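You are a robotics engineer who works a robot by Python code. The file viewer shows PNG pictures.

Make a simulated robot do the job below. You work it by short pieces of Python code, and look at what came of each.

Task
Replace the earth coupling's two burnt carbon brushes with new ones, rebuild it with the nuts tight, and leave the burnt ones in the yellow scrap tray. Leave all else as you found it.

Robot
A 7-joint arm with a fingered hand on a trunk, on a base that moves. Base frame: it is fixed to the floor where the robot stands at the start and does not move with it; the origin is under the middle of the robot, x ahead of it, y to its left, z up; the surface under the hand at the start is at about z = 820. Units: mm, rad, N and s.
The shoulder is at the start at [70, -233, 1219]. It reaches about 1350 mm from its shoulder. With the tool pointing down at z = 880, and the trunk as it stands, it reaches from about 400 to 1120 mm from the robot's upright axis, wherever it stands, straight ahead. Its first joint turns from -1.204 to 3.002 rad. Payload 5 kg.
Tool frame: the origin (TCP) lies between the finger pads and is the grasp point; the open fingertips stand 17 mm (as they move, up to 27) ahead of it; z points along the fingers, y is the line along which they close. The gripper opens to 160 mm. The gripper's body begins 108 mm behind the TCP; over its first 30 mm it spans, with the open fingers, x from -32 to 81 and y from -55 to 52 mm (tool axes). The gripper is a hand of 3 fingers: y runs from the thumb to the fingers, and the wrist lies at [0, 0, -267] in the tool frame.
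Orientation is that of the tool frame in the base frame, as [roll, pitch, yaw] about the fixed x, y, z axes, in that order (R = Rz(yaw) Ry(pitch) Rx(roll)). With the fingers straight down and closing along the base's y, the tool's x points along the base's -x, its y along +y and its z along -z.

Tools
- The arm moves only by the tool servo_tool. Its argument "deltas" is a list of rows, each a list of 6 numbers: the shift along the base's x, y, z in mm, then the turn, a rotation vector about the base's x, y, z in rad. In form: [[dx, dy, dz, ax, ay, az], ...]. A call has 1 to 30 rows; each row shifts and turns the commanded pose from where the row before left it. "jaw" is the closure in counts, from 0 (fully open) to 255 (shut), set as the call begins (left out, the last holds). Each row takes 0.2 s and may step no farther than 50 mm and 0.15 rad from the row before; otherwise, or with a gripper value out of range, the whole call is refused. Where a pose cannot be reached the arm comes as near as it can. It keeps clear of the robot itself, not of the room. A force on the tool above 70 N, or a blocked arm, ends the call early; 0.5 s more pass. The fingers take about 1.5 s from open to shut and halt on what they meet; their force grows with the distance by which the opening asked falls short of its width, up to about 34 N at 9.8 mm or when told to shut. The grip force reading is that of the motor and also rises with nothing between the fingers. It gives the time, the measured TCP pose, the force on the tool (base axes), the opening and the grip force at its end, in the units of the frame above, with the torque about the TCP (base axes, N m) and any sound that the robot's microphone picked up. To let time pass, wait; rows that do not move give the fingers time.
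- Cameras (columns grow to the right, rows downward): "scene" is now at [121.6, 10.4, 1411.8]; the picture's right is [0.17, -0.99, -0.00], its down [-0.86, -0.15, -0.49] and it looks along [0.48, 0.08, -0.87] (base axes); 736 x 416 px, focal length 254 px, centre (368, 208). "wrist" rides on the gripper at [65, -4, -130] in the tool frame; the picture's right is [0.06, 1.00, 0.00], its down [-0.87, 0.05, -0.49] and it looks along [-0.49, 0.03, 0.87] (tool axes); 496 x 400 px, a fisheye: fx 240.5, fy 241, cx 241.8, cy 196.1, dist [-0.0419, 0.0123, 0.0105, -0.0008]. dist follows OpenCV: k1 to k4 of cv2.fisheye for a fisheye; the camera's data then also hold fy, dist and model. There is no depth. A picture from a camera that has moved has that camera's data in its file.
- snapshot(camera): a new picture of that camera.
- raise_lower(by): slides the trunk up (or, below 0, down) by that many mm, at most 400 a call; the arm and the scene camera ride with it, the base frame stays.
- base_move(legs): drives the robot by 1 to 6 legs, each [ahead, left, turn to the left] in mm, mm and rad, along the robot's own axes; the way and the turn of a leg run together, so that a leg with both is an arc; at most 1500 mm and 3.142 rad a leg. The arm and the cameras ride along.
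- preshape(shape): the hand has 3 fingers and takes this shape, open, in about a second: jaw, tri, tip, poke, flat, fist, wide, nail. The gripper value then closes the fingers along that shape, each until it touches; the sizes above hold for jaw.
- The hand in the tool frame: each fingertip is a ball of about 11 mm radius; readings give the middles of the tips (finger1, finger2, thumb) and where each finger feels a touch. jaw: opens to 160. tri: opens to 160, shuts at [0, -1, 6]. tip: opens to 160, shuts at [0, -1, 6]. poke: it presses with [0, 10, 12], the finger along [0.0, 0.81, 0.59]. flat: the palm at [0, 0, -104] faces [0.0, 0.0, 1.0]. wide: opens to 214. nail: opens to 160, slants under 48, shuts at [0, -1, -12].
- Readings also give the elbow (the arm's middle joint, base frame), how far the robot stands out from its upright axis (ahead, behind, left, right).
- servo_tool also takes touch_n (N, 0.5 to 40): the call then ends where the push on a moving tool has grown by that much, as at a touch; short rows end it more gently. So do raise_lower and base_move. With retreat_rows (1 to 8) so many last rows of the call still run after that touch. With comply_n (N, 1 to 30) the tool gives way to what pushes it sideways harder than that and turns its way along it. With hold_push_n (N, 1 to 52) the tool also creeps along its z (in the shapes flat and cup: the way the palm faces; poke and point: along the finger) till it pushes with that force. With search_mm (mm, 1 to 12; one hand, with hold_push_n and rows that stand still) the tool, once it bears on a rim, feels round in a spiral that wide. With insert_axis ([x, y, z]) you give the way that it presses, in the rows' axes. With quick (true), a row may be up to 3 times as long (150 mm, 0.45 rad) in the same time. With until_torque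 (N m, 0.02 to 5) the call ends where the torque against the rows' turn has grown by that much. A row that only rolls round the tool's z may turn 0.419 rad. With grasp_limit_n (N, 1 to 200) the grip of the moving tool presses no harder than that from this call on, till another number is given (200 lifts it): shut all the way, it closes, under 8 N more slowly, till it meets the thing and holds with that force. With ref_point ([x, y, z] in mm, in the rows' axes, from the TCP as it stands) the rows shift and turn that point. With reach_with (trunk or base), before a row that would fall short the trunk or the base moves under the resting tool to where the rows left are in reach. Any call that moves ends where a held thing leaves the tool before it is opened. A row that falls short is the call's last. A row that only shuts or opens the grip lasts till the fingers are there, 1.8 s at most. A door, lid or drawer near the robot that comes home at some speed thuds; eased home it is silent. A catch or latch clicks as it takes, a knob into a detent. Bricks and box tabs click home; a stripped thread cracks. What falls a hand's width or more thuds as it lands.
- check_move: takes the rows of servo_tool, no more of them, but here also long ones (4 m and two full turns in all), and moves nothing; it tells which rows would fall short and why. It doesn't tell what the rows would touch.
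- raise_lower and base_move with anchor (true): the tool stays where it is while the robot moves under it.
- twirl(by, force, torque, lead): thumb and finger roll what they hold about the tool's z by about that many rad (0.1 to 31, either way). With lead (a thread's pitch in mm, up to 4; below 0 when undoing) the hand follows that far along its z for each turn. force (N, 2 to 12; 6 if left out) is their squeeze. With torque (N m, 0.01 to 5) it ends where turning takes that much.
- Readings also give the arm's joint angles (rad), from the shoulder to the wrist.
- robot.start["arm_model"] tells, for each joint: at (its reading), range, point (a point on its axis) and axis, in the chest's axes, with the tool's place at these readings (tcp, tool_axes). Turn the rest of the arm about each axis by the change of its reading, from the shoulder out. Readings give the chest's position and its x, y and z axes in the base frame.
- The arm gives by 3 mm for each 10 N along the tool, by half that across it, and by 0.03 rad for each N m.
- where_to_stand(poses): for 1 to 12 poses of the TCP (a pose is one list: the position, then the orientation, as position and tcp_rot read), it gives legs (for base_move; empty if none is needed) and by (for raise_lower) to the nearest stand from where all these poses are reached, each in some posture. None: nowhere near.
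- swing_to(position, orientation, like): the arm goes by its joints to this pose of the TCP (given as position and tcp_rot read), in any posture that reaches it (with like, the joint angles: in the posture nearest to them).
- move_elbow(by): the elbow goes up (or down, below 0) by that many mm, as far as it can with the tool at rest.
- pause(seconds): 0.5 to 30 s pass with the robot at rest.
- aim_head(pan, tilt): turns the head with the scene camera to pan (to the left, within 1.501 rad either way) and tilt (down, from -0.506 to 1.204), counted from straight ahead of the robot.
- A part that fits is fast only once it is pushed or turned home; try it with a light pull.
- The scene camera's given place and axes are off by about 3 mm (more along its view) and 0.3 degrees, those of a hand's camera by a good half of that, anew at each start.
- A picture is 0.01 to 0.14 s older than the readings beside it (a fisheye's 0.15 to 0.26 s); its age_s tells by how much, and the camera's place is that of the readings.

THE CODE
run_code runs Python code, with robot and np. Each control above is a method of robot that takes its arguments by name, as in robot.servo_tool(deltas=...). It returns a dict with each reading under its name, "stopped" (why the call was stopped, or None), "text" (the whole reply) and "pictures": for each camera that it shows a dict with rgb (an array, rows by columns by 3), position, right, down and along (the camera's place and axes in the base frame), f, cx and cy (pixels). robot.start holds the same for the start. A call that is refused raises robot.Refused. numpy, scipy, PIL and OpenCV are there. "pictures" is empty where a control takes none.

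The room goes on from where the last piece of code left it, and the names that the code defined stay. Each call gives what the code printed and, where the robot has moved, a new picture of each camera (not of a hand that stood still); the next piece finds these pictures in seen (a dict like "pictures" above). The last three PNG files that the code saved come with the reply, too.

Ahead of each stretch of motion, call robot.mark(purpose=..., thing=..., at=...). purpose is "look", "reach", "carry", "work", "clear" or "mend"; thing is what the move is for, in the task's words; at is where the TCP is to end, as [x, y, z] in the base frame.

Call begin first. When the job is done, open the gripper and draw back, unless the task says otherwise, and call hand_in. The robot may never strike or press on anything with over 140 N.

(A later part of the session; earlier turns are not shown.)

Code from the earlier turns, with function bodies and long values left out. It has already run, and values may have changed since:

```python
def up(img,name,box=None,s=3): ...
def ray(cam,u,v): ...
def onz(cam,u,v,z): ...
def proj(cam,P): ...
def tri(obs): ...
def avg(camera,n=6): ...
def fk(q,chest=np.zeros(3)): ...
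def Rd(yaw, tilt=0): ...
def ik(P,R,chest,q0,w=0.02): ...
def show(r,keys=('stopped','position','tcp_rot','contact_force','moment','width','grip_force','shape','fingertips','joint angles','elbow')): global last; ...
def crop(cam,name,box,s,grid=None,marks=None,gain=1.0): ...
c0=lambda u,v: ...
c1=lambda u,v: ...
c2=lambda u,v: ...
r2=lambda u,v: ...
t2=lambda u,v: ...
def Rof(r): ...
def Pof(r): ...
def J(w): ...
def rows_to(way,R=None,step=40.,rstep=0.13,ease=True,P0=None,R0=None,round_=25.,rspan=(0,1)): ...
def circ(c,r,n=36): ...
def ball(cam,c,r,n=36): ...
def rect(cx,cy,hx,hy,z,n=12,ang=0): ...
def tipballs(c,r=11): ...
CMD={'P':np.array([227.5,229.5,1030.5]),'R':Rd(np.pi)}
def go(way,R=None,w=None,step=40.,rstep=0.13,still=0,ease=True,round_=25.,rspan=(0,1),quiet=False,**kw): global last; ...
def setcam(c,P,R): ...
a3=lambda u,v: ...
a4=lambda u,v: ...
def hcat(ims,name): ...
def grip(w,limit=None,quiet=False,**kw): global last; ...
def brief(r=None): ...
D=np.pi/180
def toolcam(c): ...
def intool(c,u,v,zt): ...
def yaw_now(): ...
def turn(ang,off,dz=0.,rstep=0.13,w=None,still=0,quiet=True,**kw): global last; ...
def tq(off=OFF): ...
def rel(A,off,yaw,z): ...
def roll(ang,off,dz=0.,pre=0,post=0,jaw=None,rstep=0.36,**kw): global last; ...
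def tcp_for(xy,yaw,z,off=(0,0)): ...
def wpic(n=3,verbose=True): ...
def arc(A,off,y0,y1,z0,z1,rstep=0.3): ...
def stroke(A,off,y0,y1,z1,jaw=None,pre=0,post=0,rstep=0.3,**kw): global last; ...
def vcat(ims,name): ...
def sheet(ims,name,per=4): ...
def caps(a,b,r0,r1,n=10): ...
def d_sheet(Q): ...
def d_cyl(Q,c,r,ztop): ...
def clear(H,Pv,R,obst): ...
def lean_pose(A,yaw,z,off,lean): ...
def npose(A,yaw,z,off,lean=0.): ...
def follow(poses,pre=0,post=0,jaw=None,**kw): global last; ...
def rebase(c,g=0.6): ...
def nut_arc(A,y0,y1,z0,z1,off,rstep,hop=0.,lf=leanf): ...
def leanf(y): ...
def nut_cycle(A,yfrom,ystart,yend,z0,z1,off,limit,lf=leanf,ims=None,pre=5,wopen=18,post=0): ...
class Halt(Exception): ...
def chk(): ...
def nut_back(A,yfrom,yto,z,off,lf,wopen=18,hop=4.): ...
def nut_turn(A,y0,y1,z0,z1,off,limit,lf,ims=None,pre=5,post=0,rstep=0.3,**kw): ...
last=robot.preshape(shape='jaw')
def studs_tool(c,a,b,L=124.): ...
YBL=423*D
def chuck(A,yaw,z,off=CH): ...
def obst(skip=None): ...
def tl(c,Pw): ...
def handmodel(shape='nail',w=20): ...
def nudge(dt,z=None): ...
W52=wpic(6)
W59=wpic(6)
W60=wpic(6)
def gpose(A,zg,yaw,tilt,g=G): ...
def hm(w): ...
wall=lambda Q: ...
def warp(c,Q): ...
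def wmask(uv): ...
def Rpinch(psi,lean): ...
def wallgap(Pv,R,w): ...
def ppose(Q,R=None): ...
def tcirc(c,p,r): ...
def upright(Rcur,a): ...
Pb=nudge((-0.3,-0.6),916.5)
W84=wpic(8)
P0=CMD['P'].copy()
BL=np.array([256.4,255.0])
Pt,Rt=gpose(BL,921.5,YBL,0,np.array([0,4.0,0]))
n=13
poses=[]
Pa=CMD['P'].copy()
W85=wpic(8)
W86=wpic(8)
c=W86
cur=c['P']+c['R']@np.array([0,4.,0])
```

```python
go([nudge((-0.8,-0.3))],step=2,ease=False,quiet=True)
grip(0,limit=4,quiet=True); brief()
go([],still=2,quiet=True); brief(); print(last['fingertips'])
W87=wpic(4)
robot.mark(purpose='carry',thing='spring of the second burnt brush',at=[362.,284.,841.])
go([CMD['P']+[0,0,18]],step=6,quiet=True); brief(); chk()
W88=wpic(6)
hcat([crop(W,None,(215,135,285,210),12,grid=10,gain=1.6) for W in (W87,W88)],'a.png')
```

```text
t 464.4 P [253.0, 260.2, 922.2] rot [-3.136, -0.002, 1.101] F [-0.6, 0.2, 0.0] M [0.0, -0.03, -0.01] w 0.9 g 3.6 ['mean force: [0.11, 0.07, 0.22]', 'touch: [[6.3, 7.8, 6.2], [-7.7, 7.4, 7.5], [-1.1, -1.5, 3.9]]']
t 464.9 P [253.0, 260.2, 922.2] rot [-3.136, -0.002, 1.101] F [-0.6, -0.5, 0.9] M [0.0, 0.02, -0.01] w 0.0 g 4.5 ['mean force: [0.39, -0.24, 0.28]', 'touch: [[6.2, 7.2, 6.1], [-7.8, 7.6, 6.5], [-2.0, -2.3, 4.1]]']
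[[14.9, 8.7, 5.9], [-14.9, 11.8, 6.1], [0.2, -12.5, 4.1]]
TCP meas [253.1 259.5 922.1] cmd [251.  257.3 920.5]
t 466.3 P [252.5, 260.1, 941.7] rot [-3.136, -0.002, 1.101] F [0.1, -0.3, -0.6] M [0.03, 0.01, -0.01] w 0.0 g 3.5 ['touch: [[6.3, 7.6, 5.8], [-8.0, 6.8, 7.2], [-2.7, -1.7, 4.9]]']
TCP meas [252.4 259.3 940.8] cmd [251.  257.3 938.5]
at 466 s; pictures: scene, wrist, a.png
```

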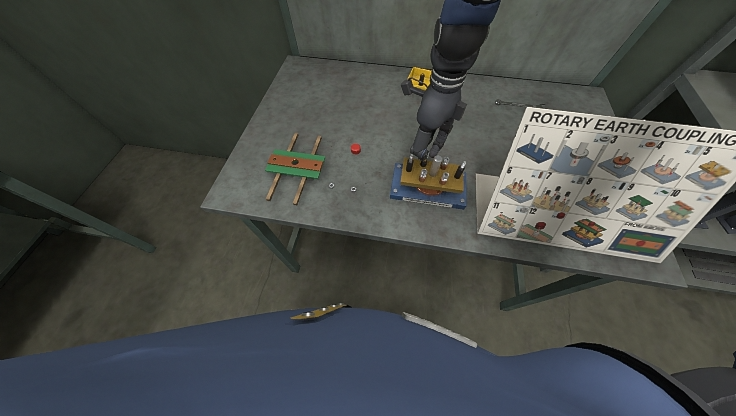

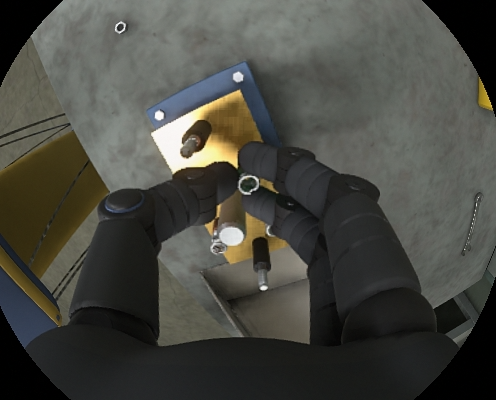

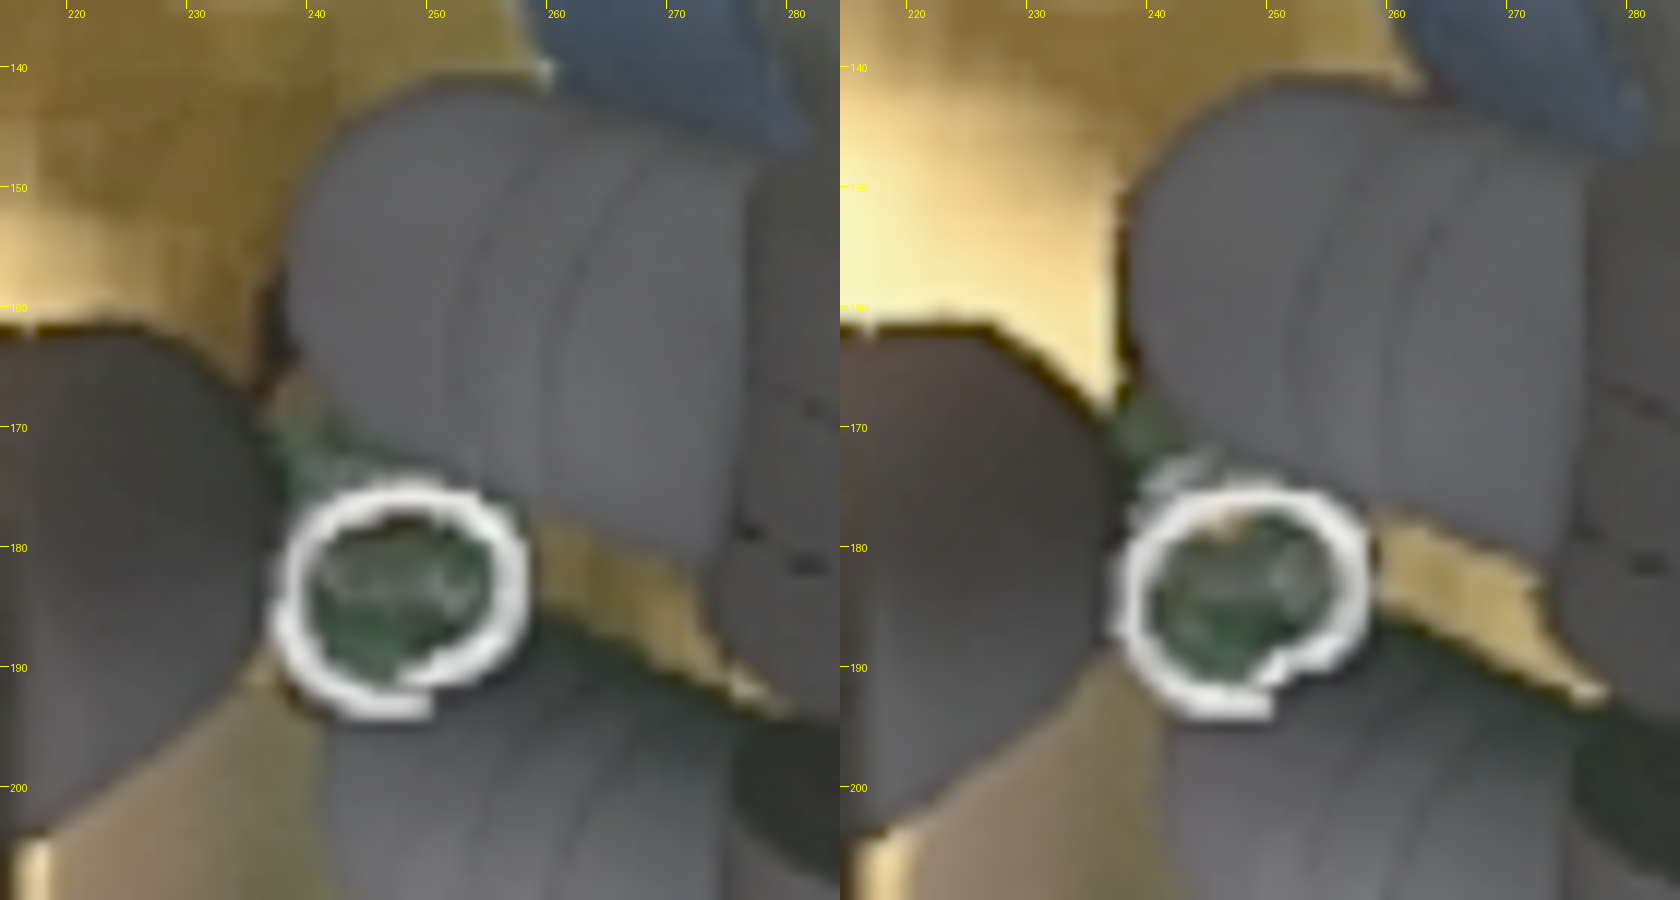

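```python
P0=CMD['P'].copy()
go([[P0[0],P0[1],975],[362,284,965],[362,284,848]],step=28,round_=18,quiet=True); brief(); chk()
go([[362,284,837.5]],step=1.2,ease=False,touch_n=1.2,quiet=True); brief()
W89=wpic(6)
crop(W89,'a.png',(215,135,285,210),12,grid=10,gain=1.6)
```

```text
t 469.0 P [365.7, 287.9, 850.6] rot [-3.136, -0.002, 1.101] F [-0.2, 0.6, -0.1] M [-0.02, 0.01, 0.0] w 0.0 g 4.2 ['touch: [[6.3, 7.8, 5.9], [-8.3, 6.9, 7.6], [-1.7, -1.9, 5.2]]']
t 471.1 P [363.5, 285.3, 841.3] rot [-3.136, -0.002, 1.101] F [-0.2, 0.0, 1.6] M [-0.04, -0.03, 0.02] w 0.0 g 4.0 ['touch: [[6.5, 7.9, 5.6], [-8.1, 6.4, 8.2], [-2.3, -1.9, 5.4]]', "stopped in row 8: the force on the tool changed by as much as was asked; the commanded pose now lies on the row's line, as far along as the tool got"]
TCP meas [364.1 285.3 841.6] cmd [363.5 285.3 841.3]
at 471 s; pictures: scene, wrist, a.png
```

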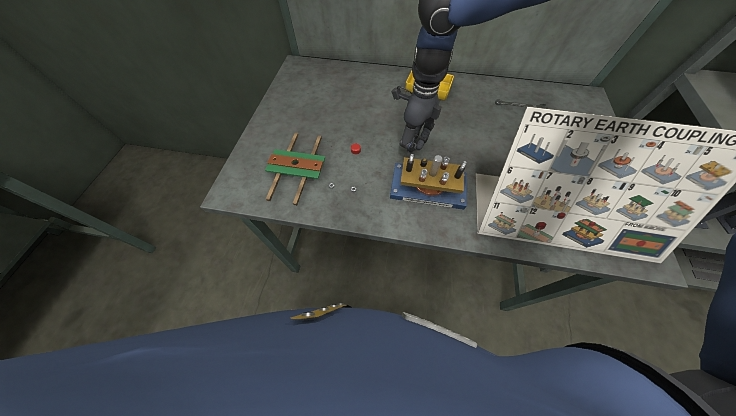

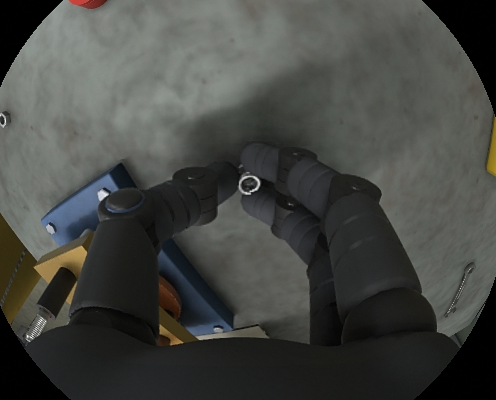

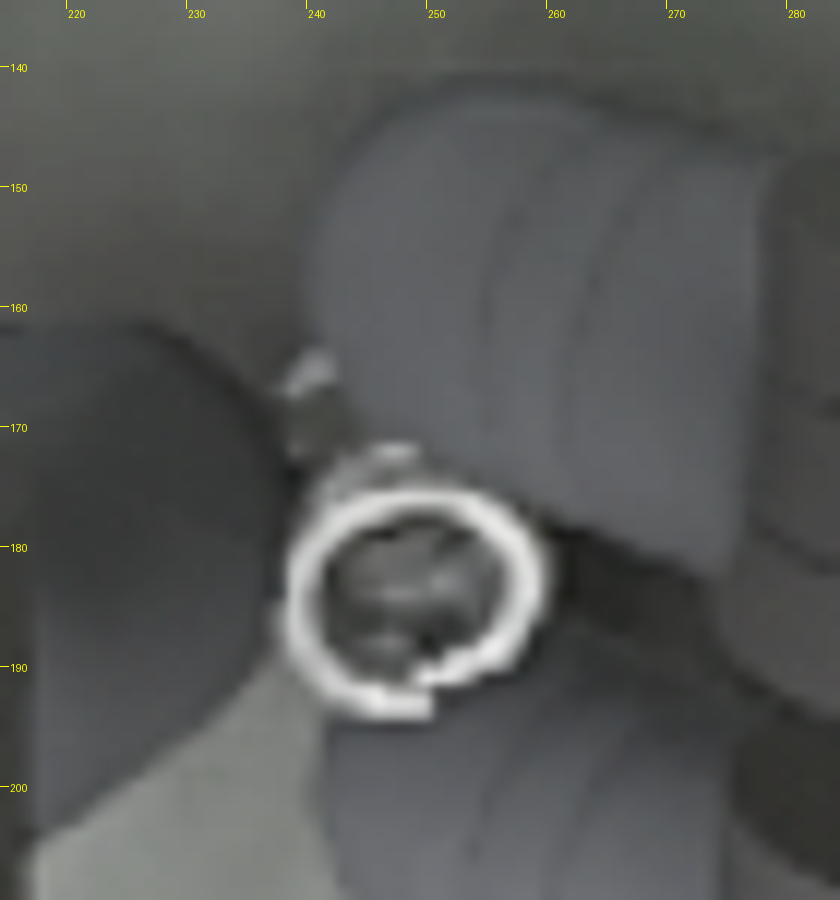

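```python
CMD['P']=np.array([362,284,839.8])
robot.mark(purpose='clear',thing='spring of the second burnt brush',at=[362.,284.,880.])
grip(20,quiet=True); brief()
W90=wpic(6); c=W90
cur=c['P']+c['R']@np.array([0,4.,0])
crop(W90,'a.png',(215,135,285,210),12,grid=5,gain=1.6,marks=[circ(np.r_[cur[:2],z],7) for z in (820.7,839)])
Pa=nudge((-0.3,1.0),852.)
go([Pa,[Pa[0],Pa[1],880]],step=12,quiet=True); chk()
robot.mark(purpose='reach',thing='second burnt brush',at=[251.,257.,904.5])
go([[355,282,930],[320,272,968],[250.8,257.0,975],[250.8,257.0,935]],step=28,round_=18,quiet=True); brief(); chk()
W91=wpic(6); c=W91; cur=c['P']+c['R']@np.array([0,4.,0])
crop(W91,'b.png',(160,100,320,250),9,grid=10,gain=1.6,marks=[circ(np.r_[cur[:2],z],7.8) for z in (885,899)])
```

```text
t 472.4 P [363.5, 285.3, 840.9] rot [-3.136, -0.002, 1.101] F [-0.1, -0.1, -0.3] M [0.0, 0.0, 0.0] w 18.7 g 0.0 ['mean force: [0.27, -0.01, 0.58]']
TCP meas [364.1 285.3 841.2] cmd [362.  284.  839.8]
t 475.9 P [251.5, 257.5, 936.8] rot [-3.136, -0.002, 1.099] F [-1.0, 0.5, 0.0] M [-0.01, 0.0, 0.03] w 19.2 g 0.1 []
TCP meas [252.1 257.6 937.3] cmd [250.8 257.  935. ]
at 476 s; pictures: scene, wrist, a.png, b.png
```

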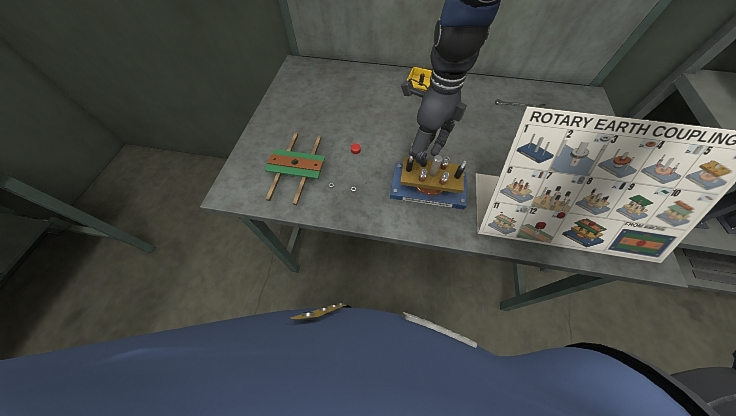

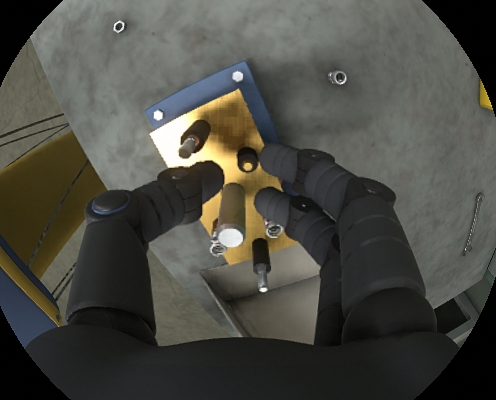

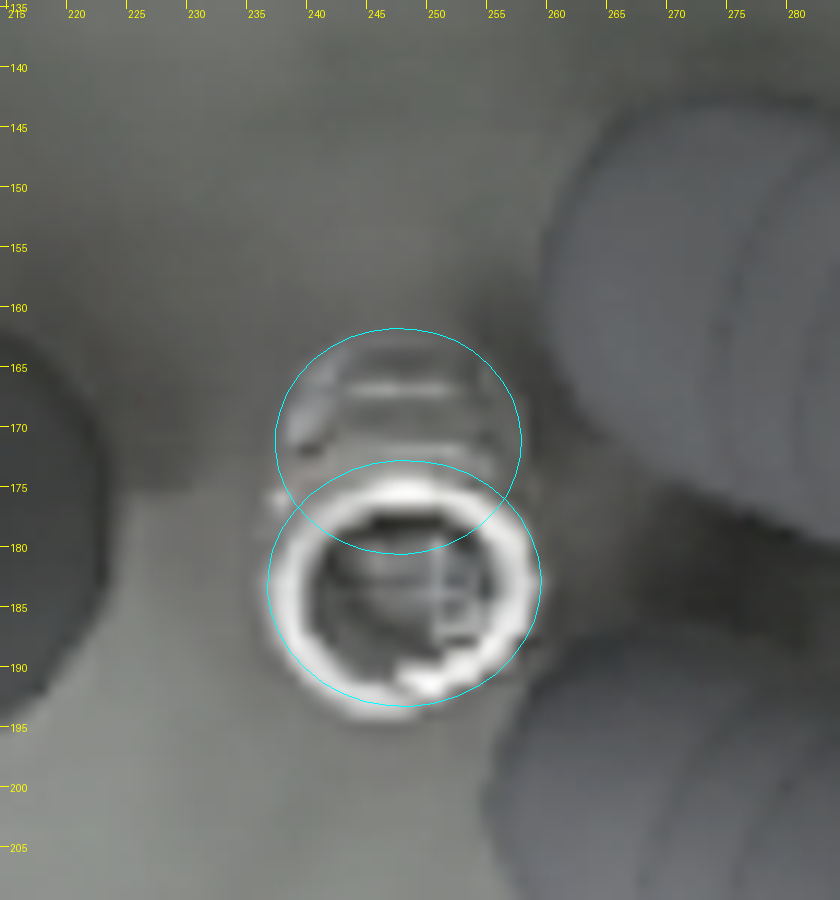

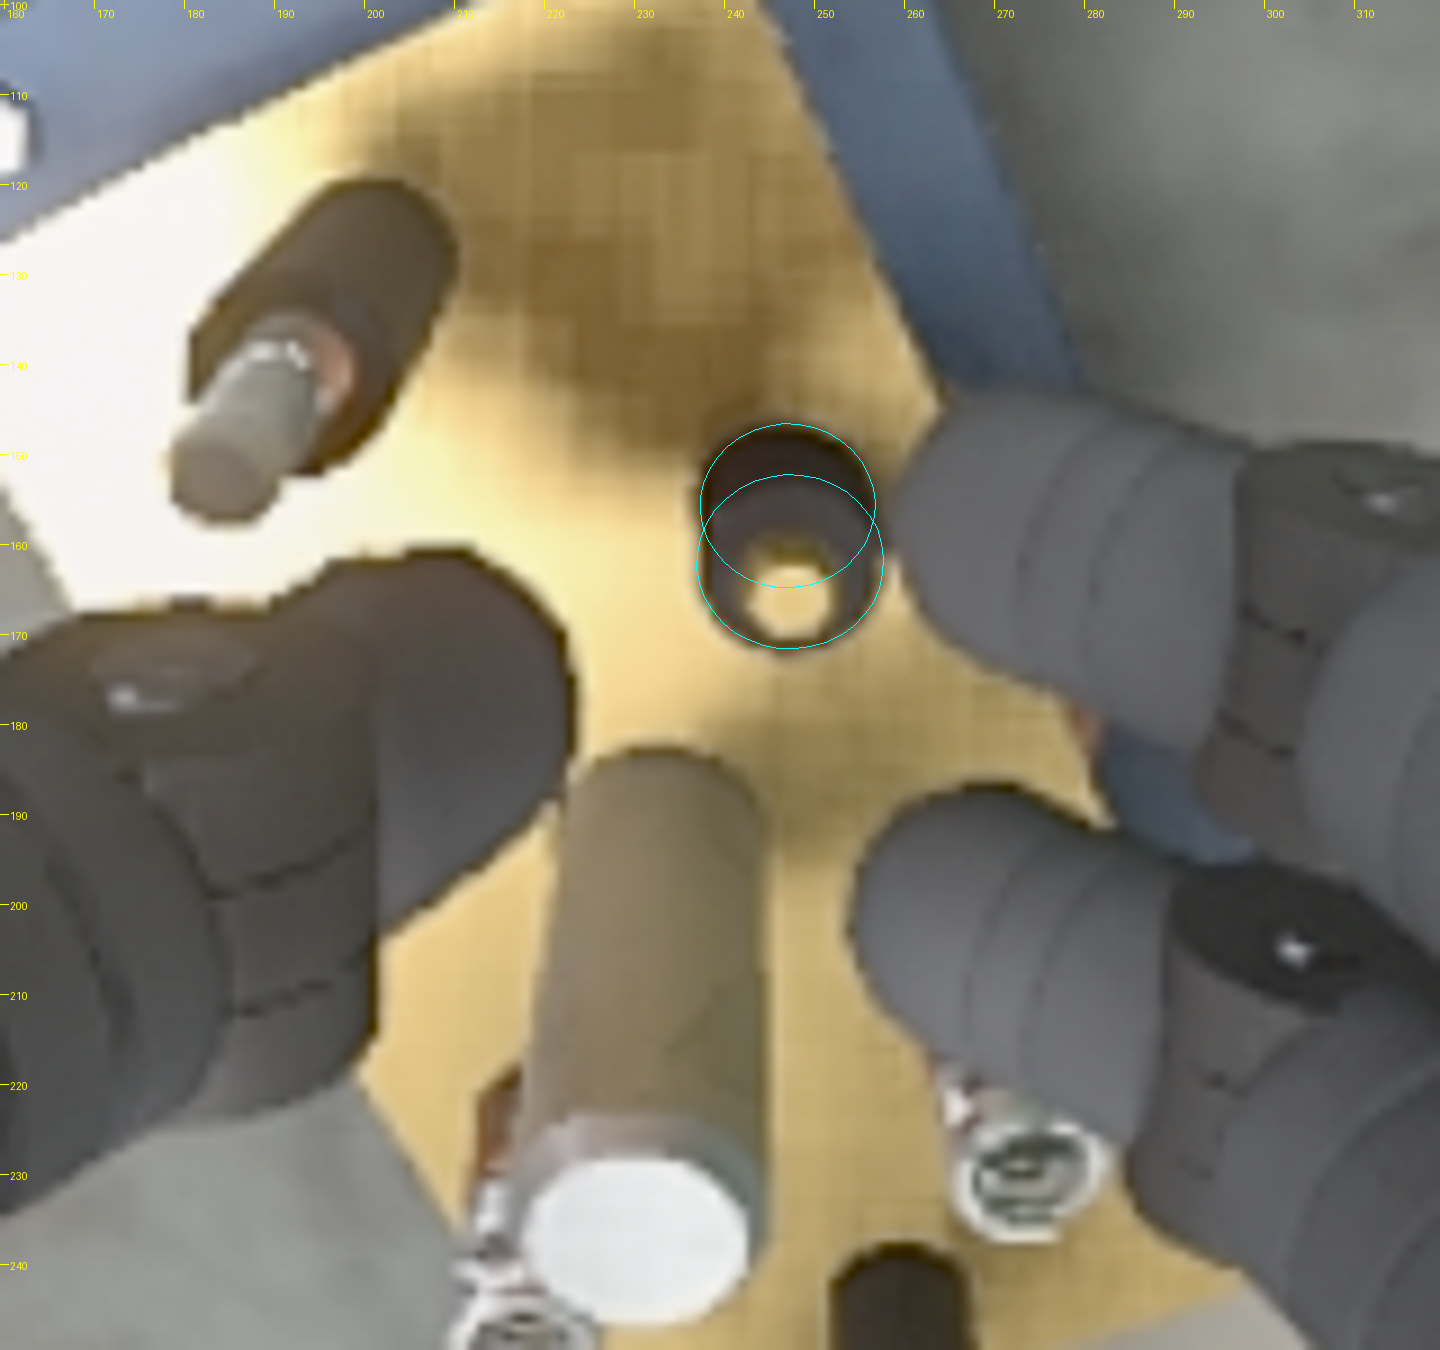

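```python
SP2=(W90['P']+W90['R']@np.array([-0.7,3.9,0]))[:2]; BLH=onz(W91,247,156,885); print(SP2,BLH)
P2=nudge((-0.3,0),902.0)
go([P2],step=5,touch_n=2,quiet=True); brief()
W92=wpic(6); c=W92; cur=c['P']+c['R']@np.array([0,4.,0])
crop(W92,'a.png',(150,120,320,250),9,grid=10,gain=1.8,marks=[circ(np.r_[cur[:2],z],7.7) for z in (885,899)])
```

```text
[367.713 281.251] [256.048 253.961 885.   ]
t 478.6 P [252.0, 258.3, 904.8] rot [-3.136, -0.002, 1.099] F [0.6, -0.2, 0.9] M [0.02, 0.03, 0.0] w 19.7 g 0.1 ['touch: [-, -, [-3.4, -25.3, 19.3]]', "stopped in row 9: the force on the tool changed by as much as was asked; the commanded pose now lies on the row's line, as far along as the tool got"]
TCP meas [252.8 257.4 903.9] cmd [252.  258.3 904.8]
at 479 s; pictures: scene, wrist, a.png
```

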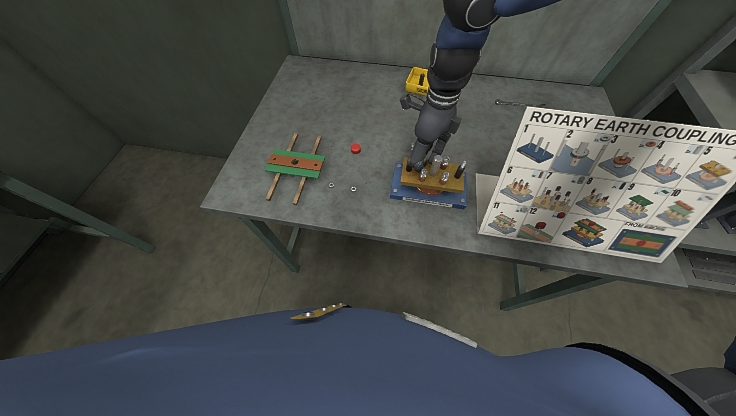

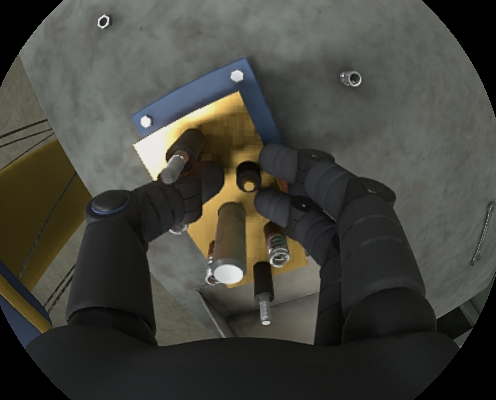

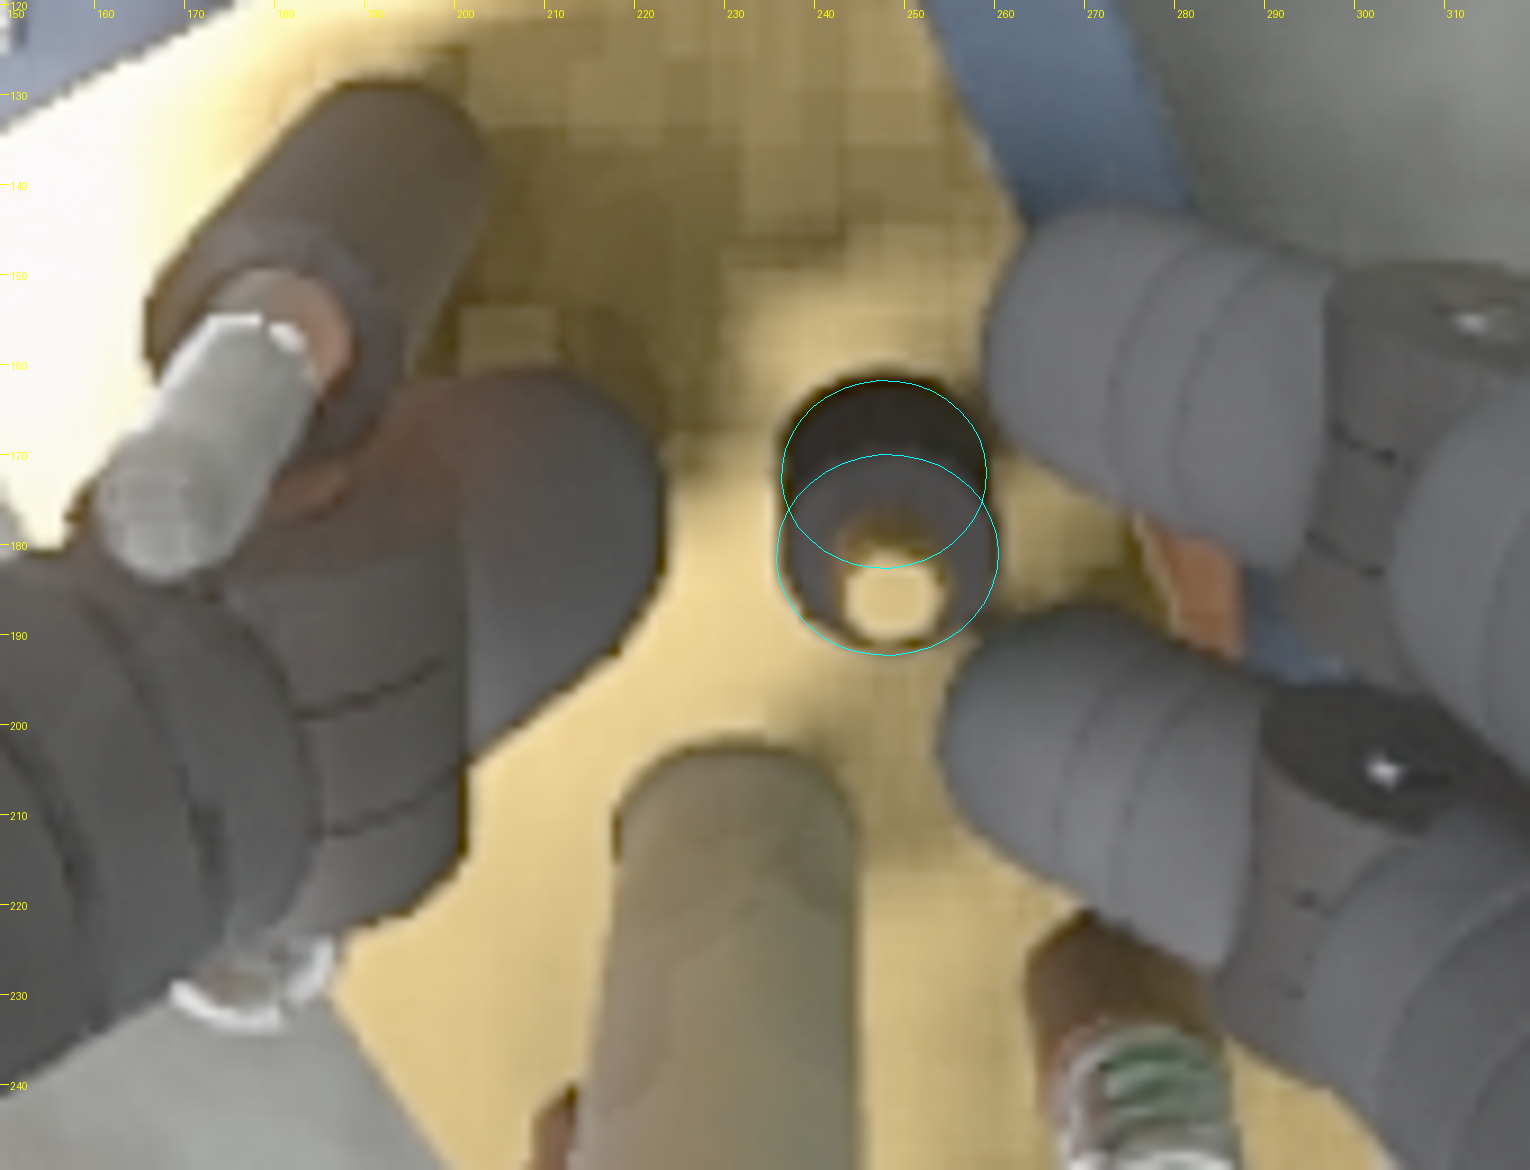

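```python
CMD['P']=np.array([P2[0],P2[1],903.3]); print(CMD['P'])
grip(0,limit=5,quiet=True); brief()
go([],still=2,quiet=True); brief(); print(last['fingertips'])
W93=wpic(4)
robot.mark(purpose='carry',thing='second burnt brush',at=[660.,228.,870.])
go([CMD['P']+[0,0,17]],step=5,touch_n=6,quiet=True); brief(); print(last['fingertips'])
W94=wpic(6)
hcat([crop(W,None,(205,135,295,225),9,grid=10,gain=1.8) for W in (W93,W94)],'a.png')
```

```text
[250.664 256.733 903.3  ]
t 479.5 P [251.8, 258.2, 905.2] rot [-3.136, -0.002, 1.101] F [-1.3, 0.6, 1.3] M [0.04, 0.04, 0.02] w 6.6 g 4.5 ['mean force: [0.57, -0.17, 1.02]', 'touch: [-, [-7.4, 8.9, 6.8], [-1.0, -9.2, 13.7]]']
t 480.2 P [252.0, 258.1, 904.9] rot [-3.137, -0.001, 1.096] F [-1.9, 0.4, 0.5] M [0.02, 0.0, -0.01] w 5.8 g 3.2 ['mean force: [-1.43, 0.04, 0.62]', 'touch: [-, [-6.6, 9.5, 6.3], [1.0, -1.6, 5.0]]']
[[15.1, 17.2, 5.6], [-15.3, 14.1, 5.6], [-0.2, -12.3, 5.0]]
TCP meas [252.7 257.2 904. ] cmd [250.7 256.7 903.3]
t 481.7 P [251.9, 257.1, 918.3] rot [-3.137, -0.001, 1.098] F [-0.6, -0.4, 0.4] M [0.0, 0.0, 0.01] w 0.1 g 0.2 ['stopped in row 5: the held thing left the tool; the commanded pose is now the measured one']
[[15.6, 12.9, 5.8], [-14.9, 8.1, 7.9], [0.5, -8.2, 5.1]]
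TCP meas [252.4 256.9 917.6] cmd [251.9 257.1 918.3]
at 482 s; pictures: scene, wrist, a.png
```

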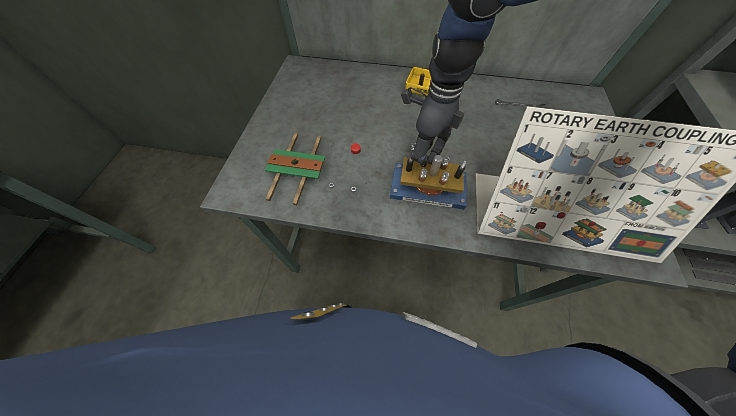

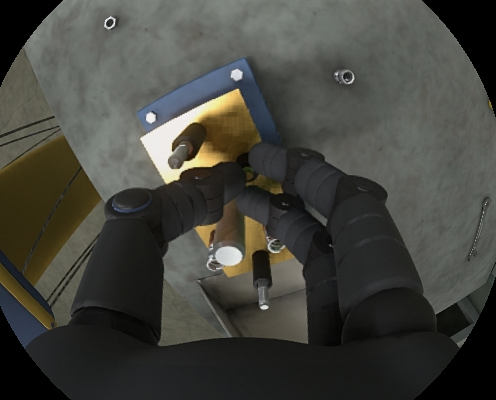

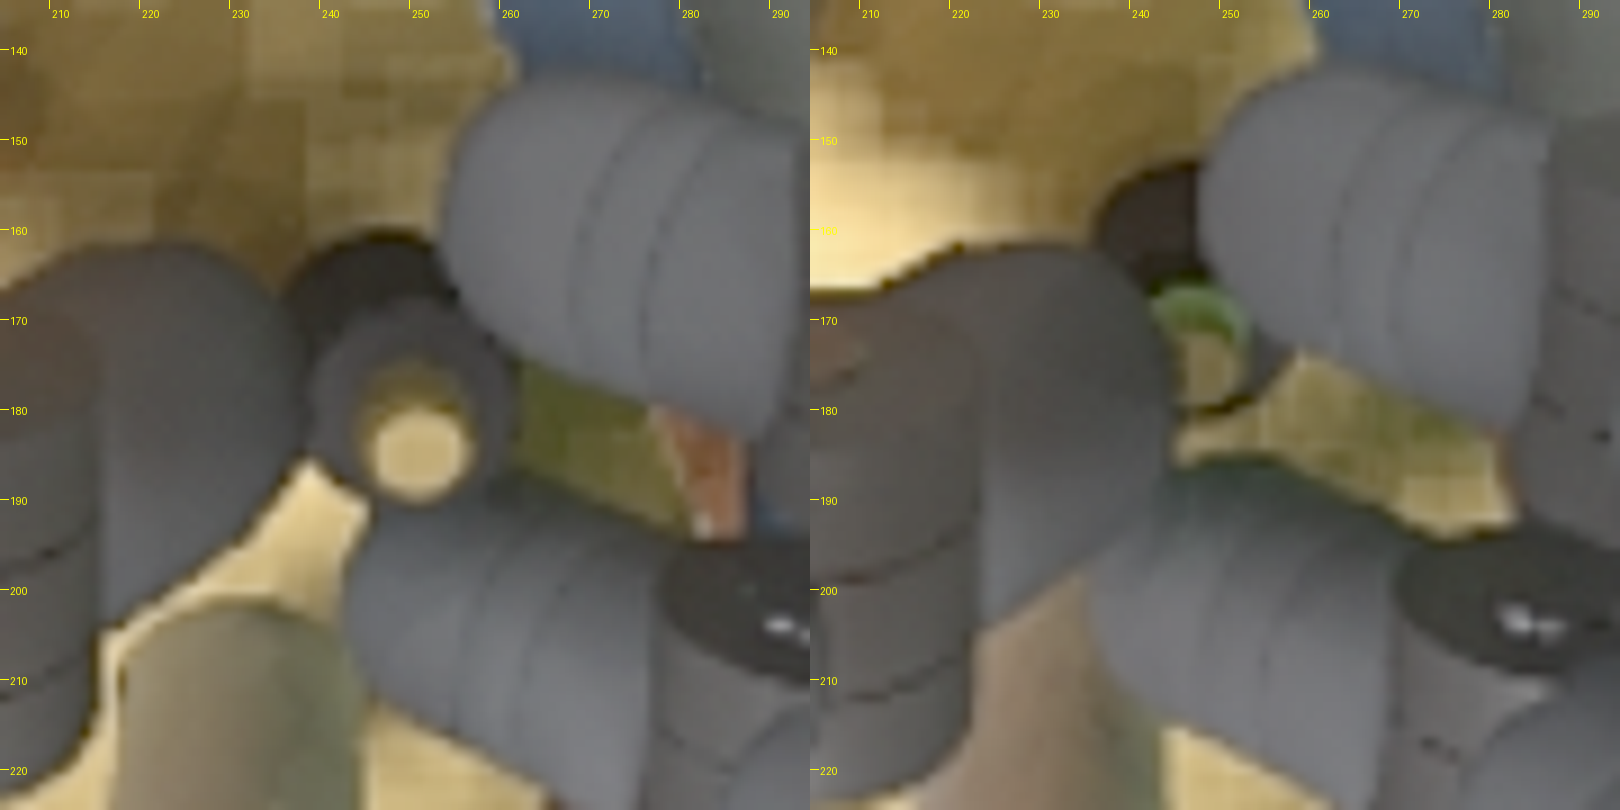

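```python
robot.mark(purpose='mend',thing='second burnt brush',at=[252.5,257.3,905.3])
grip(18,quiet=True); brief()
print(CMD['P'])
go([[251.3,257.0,904.3]],step=4,touch_n=2,quiet=True); brief()
W95=wpic(8); c=W95; cur=c['P']+c['R']@np.array([0,4.,0])
hcat([crop(W,None,(205,135,295,225),9,grid=10,gain=1.8,marks=[tcirc(W,np.array([0,4,z]),7.7) for z in (6,20)]) for W in (W59,W95)],'a.png')
```

```text
t 482.5 P [251.8, 257.1, 918.4] rot [-3.137, -0.001, 1.098] F [-0.2, 1.4, -0.1] M [-0.03, -0.03, -0.01] w 15.9 g 0.0 ['mean force: [0.07, -0.18, -0.08]']
[251.9 257.1 918.3]
t 484.2 P [252.9, 256.9, 904.3] rot [-3.137, -0.001, 1.098] F [-0.4, -0.6, -0.6] M [0.0, 0.0, 0.0] w 17.5 g 0.0 ["stopped in row 5: the force on the tool changed by as much as was asked; the commanded pose now lies on the row's line, as far along as the tool got"]
TCP meas [253.  256.3 904.4] cmd [252.9 256.9 904.3]
at 484 s; pictures: scene, wrist, a.png
```

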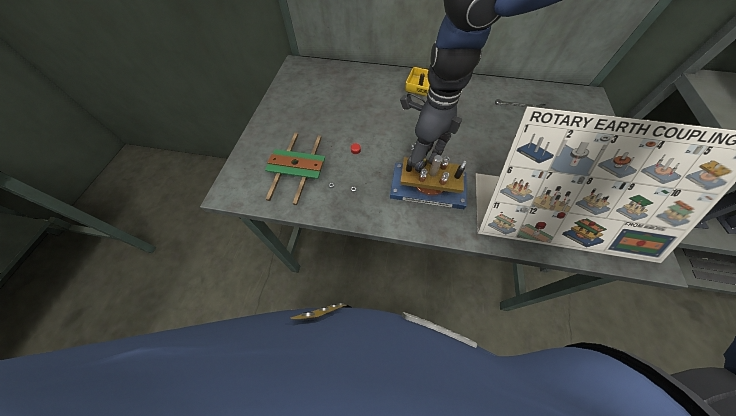

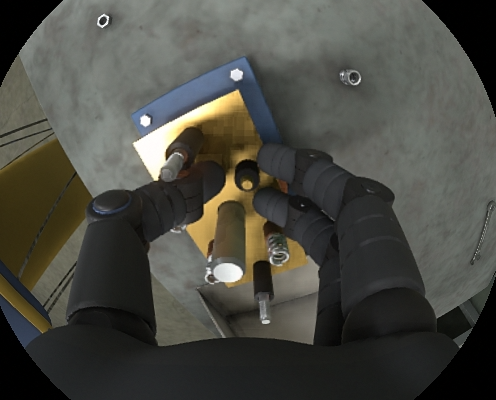

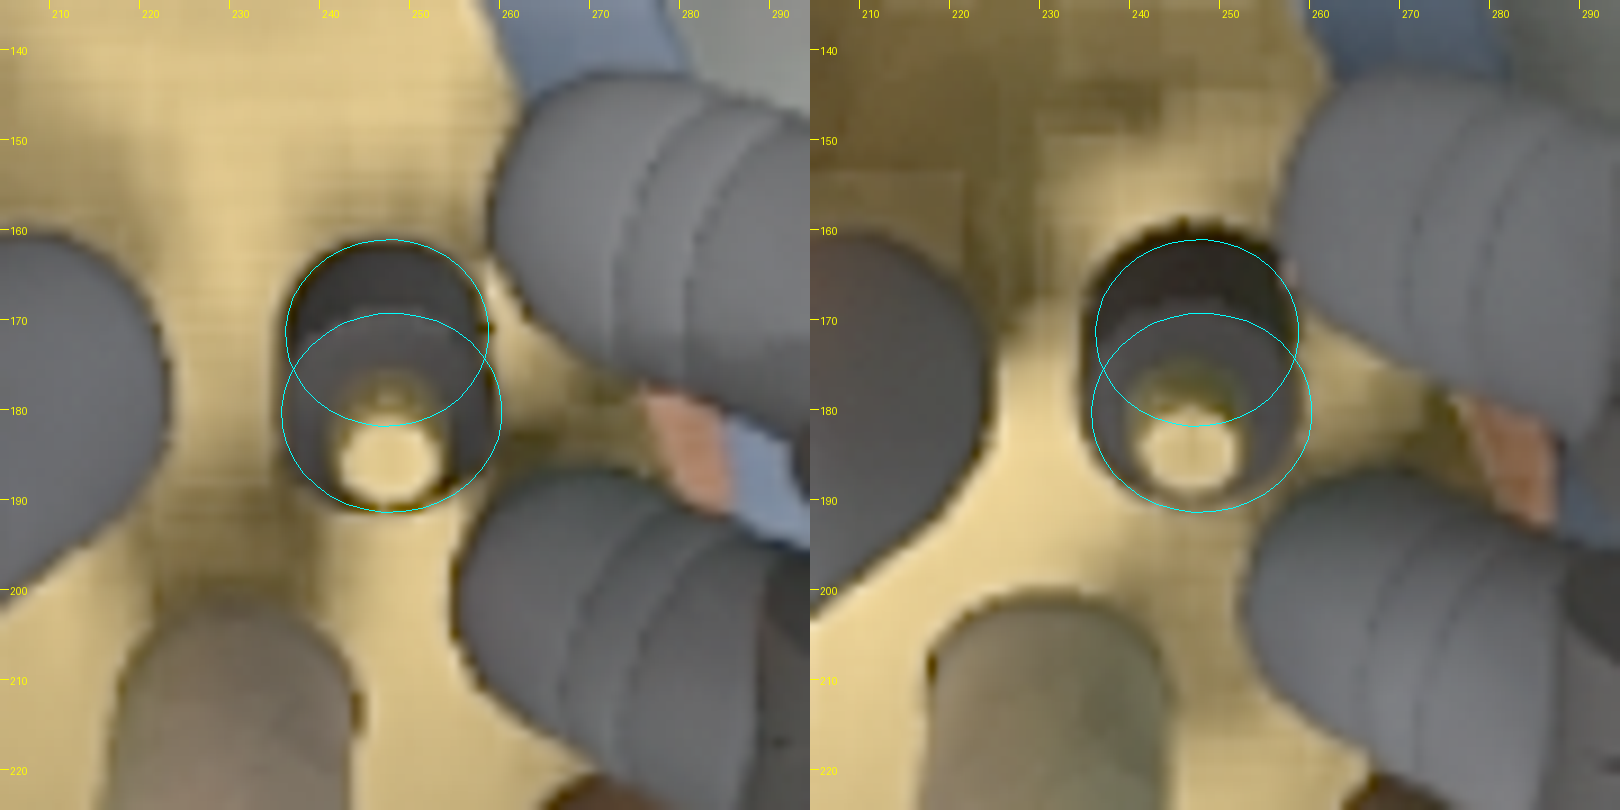

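```python
CMD['P']=np.array([251.3,257.0,904.8])
go([nudge((0.9,-0.6),905.3)],step=2,ease=False,quiet=True)
grip(0,limit=6,quiet=True); brief()
go([],still=2,quiet=True); brief(); print(last['fingertips'])
W96=wpic(6)
hcat([crop(W,None,(205,135,295,225),9,grid=10,gain=1.8) for W in (W60,W96)],'a.png')
```

```text
t 485.6 P [251.9, 258.1, 906.2] rot [-3.137, -0.001, 1.096] F [0.5, 0.7, 0.6] M [-0.03, 0.04, -0.01] w 0.5 g 4.0 ['mean force: [0.28, -0.13, 0.04]', 'touch: [[7.8, 7.0, 6.8], [-6.6, 7.1, 7.8], [-0.3, -2.8, 5.2]]']
t 486.2 P [252.8, 259.3, 906.3] rot [-3.137, -0.001, 1.098] F [-0.3, -0.9, 0.0] M [0.01, -0.03, -0.02] w 0.1 g 5.0 ['mean force: [-0.06, -0.09, -0.34]', 'touch: [[7.6, 7.1, 7.1], [-7.3, 7.8, 6.9], [0.5, -3.1, 4.9]]']
[[14.9, 11.1, 6.6], [-14.9, 12.4, 6.9], [0.4, -13.5, 4.7]]
TCP meas [253.2 258.6 906.1] cmd [251.2 258.1 905.3]
at 486 s; pictures: scene, wrist, a.png
```

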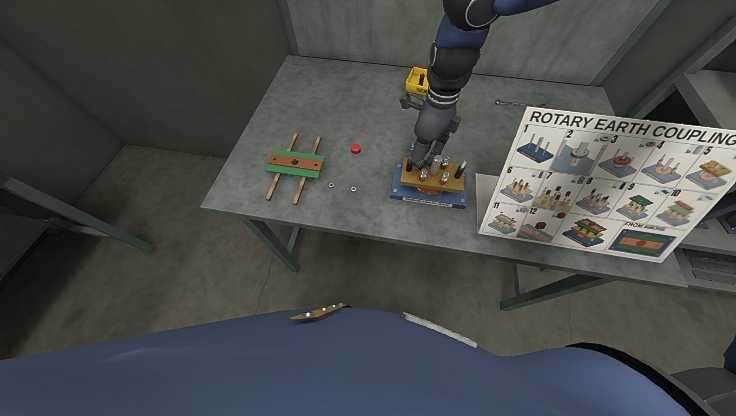

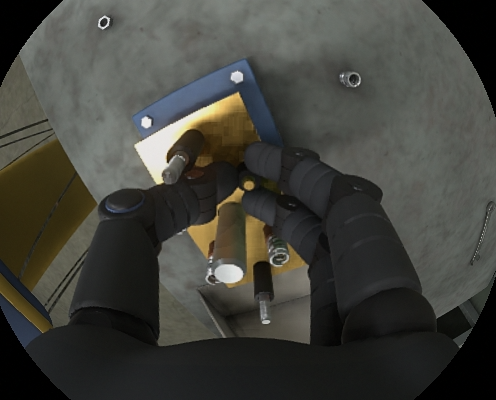

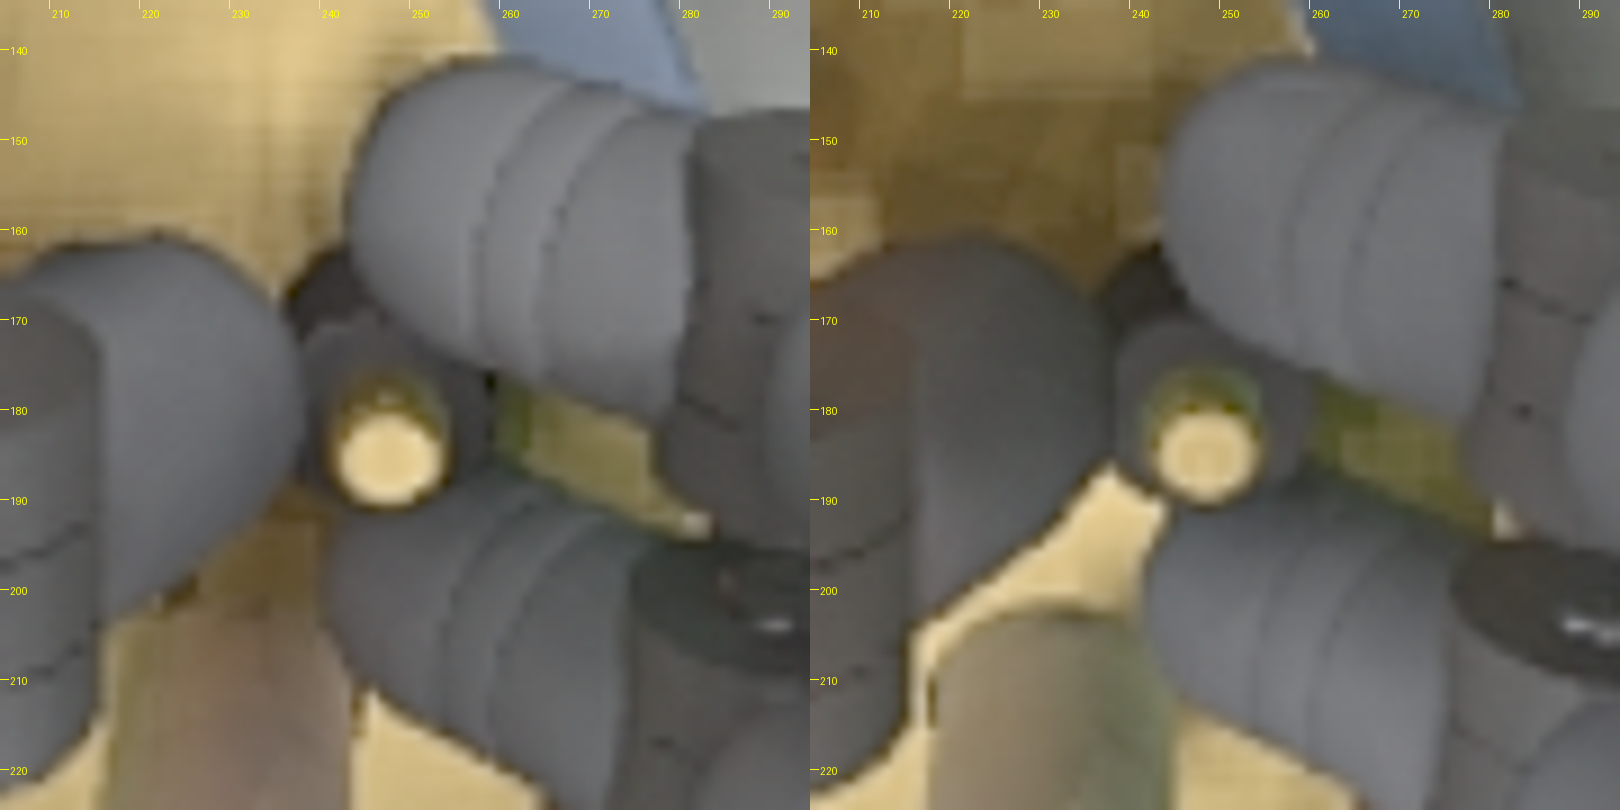

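```python
robot.mark(purpose='carry',thing='second burnt brush',at=[661.,226.,870.])
P0=CMD['P'].copy()
go([P0+[-0.3,-0.3,38]],step=6,touch_n=6,quiet=True); brief(); chk()
W97=wpic(4)
crop(W97,'a.png',(205,135,295,225),9,grid=10,gain=1.8)
assert 'touch: [[' in last['text'] and last['grip_force']>2.5
way=[[P0[0]-0.3,P0[1]-0.3,1005],[560,235,1000],[660,225,975],[660,225,925]]
Rt=Rd(385*D)
rows=rows_to(way,Rt,40.,0.13,True,P0=CMD['P'],R0=CMD['R'],round_=25.,rspan=(0.2,0.9))
print(len(rows),robot.check_move(deltas=rows)['text'][:100])
go(way,R=Rt,step=40,rspan=(0.2,0.9),quiet=True); brief(); chk()
W98=wpic(6)
crop(W98,'b.png',(0,0,496,400),3,grid=20,gain=1.3)
```

```text
t 488.5 P [253.3, 258.3, 944.5] rot [-3.135, -0.001, 1.1] F [-0.2, -0.3, -0.3] M [0.01, 0.03, 0.0] w 0.3 g 6.1 ['touch: [[7.6, 7.1, 6.9], [-8.2, 7.7, 5.6], [-0.4, -2.9, 5.2]]']
TCP meas [253.  257.8 944.3] cmd [250.9 257.8 943.3]
15 every row is in reach
fingertips at the last pose, as now bent (base frame): [[679.0, 222.0, 919.0],
t 491.9 P [659.2, 225.2, 925.5] rot [-3.132, -0.001, 0.436] F [0.0, -0.1, 0.4] M [0.02, 0.06, 0.03] w 0.2 g 6.3 ['touch: [[7.8, 8.8, 7.4], [-7.7, 8.5, 6.2], [-0.3, -2.4, 4.7]]']
TCP meas [659.8 224.9 925.3] cmd [660. 225. 925.]
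at 492 s; pictures: scene, wrist, a.png, b.png
```

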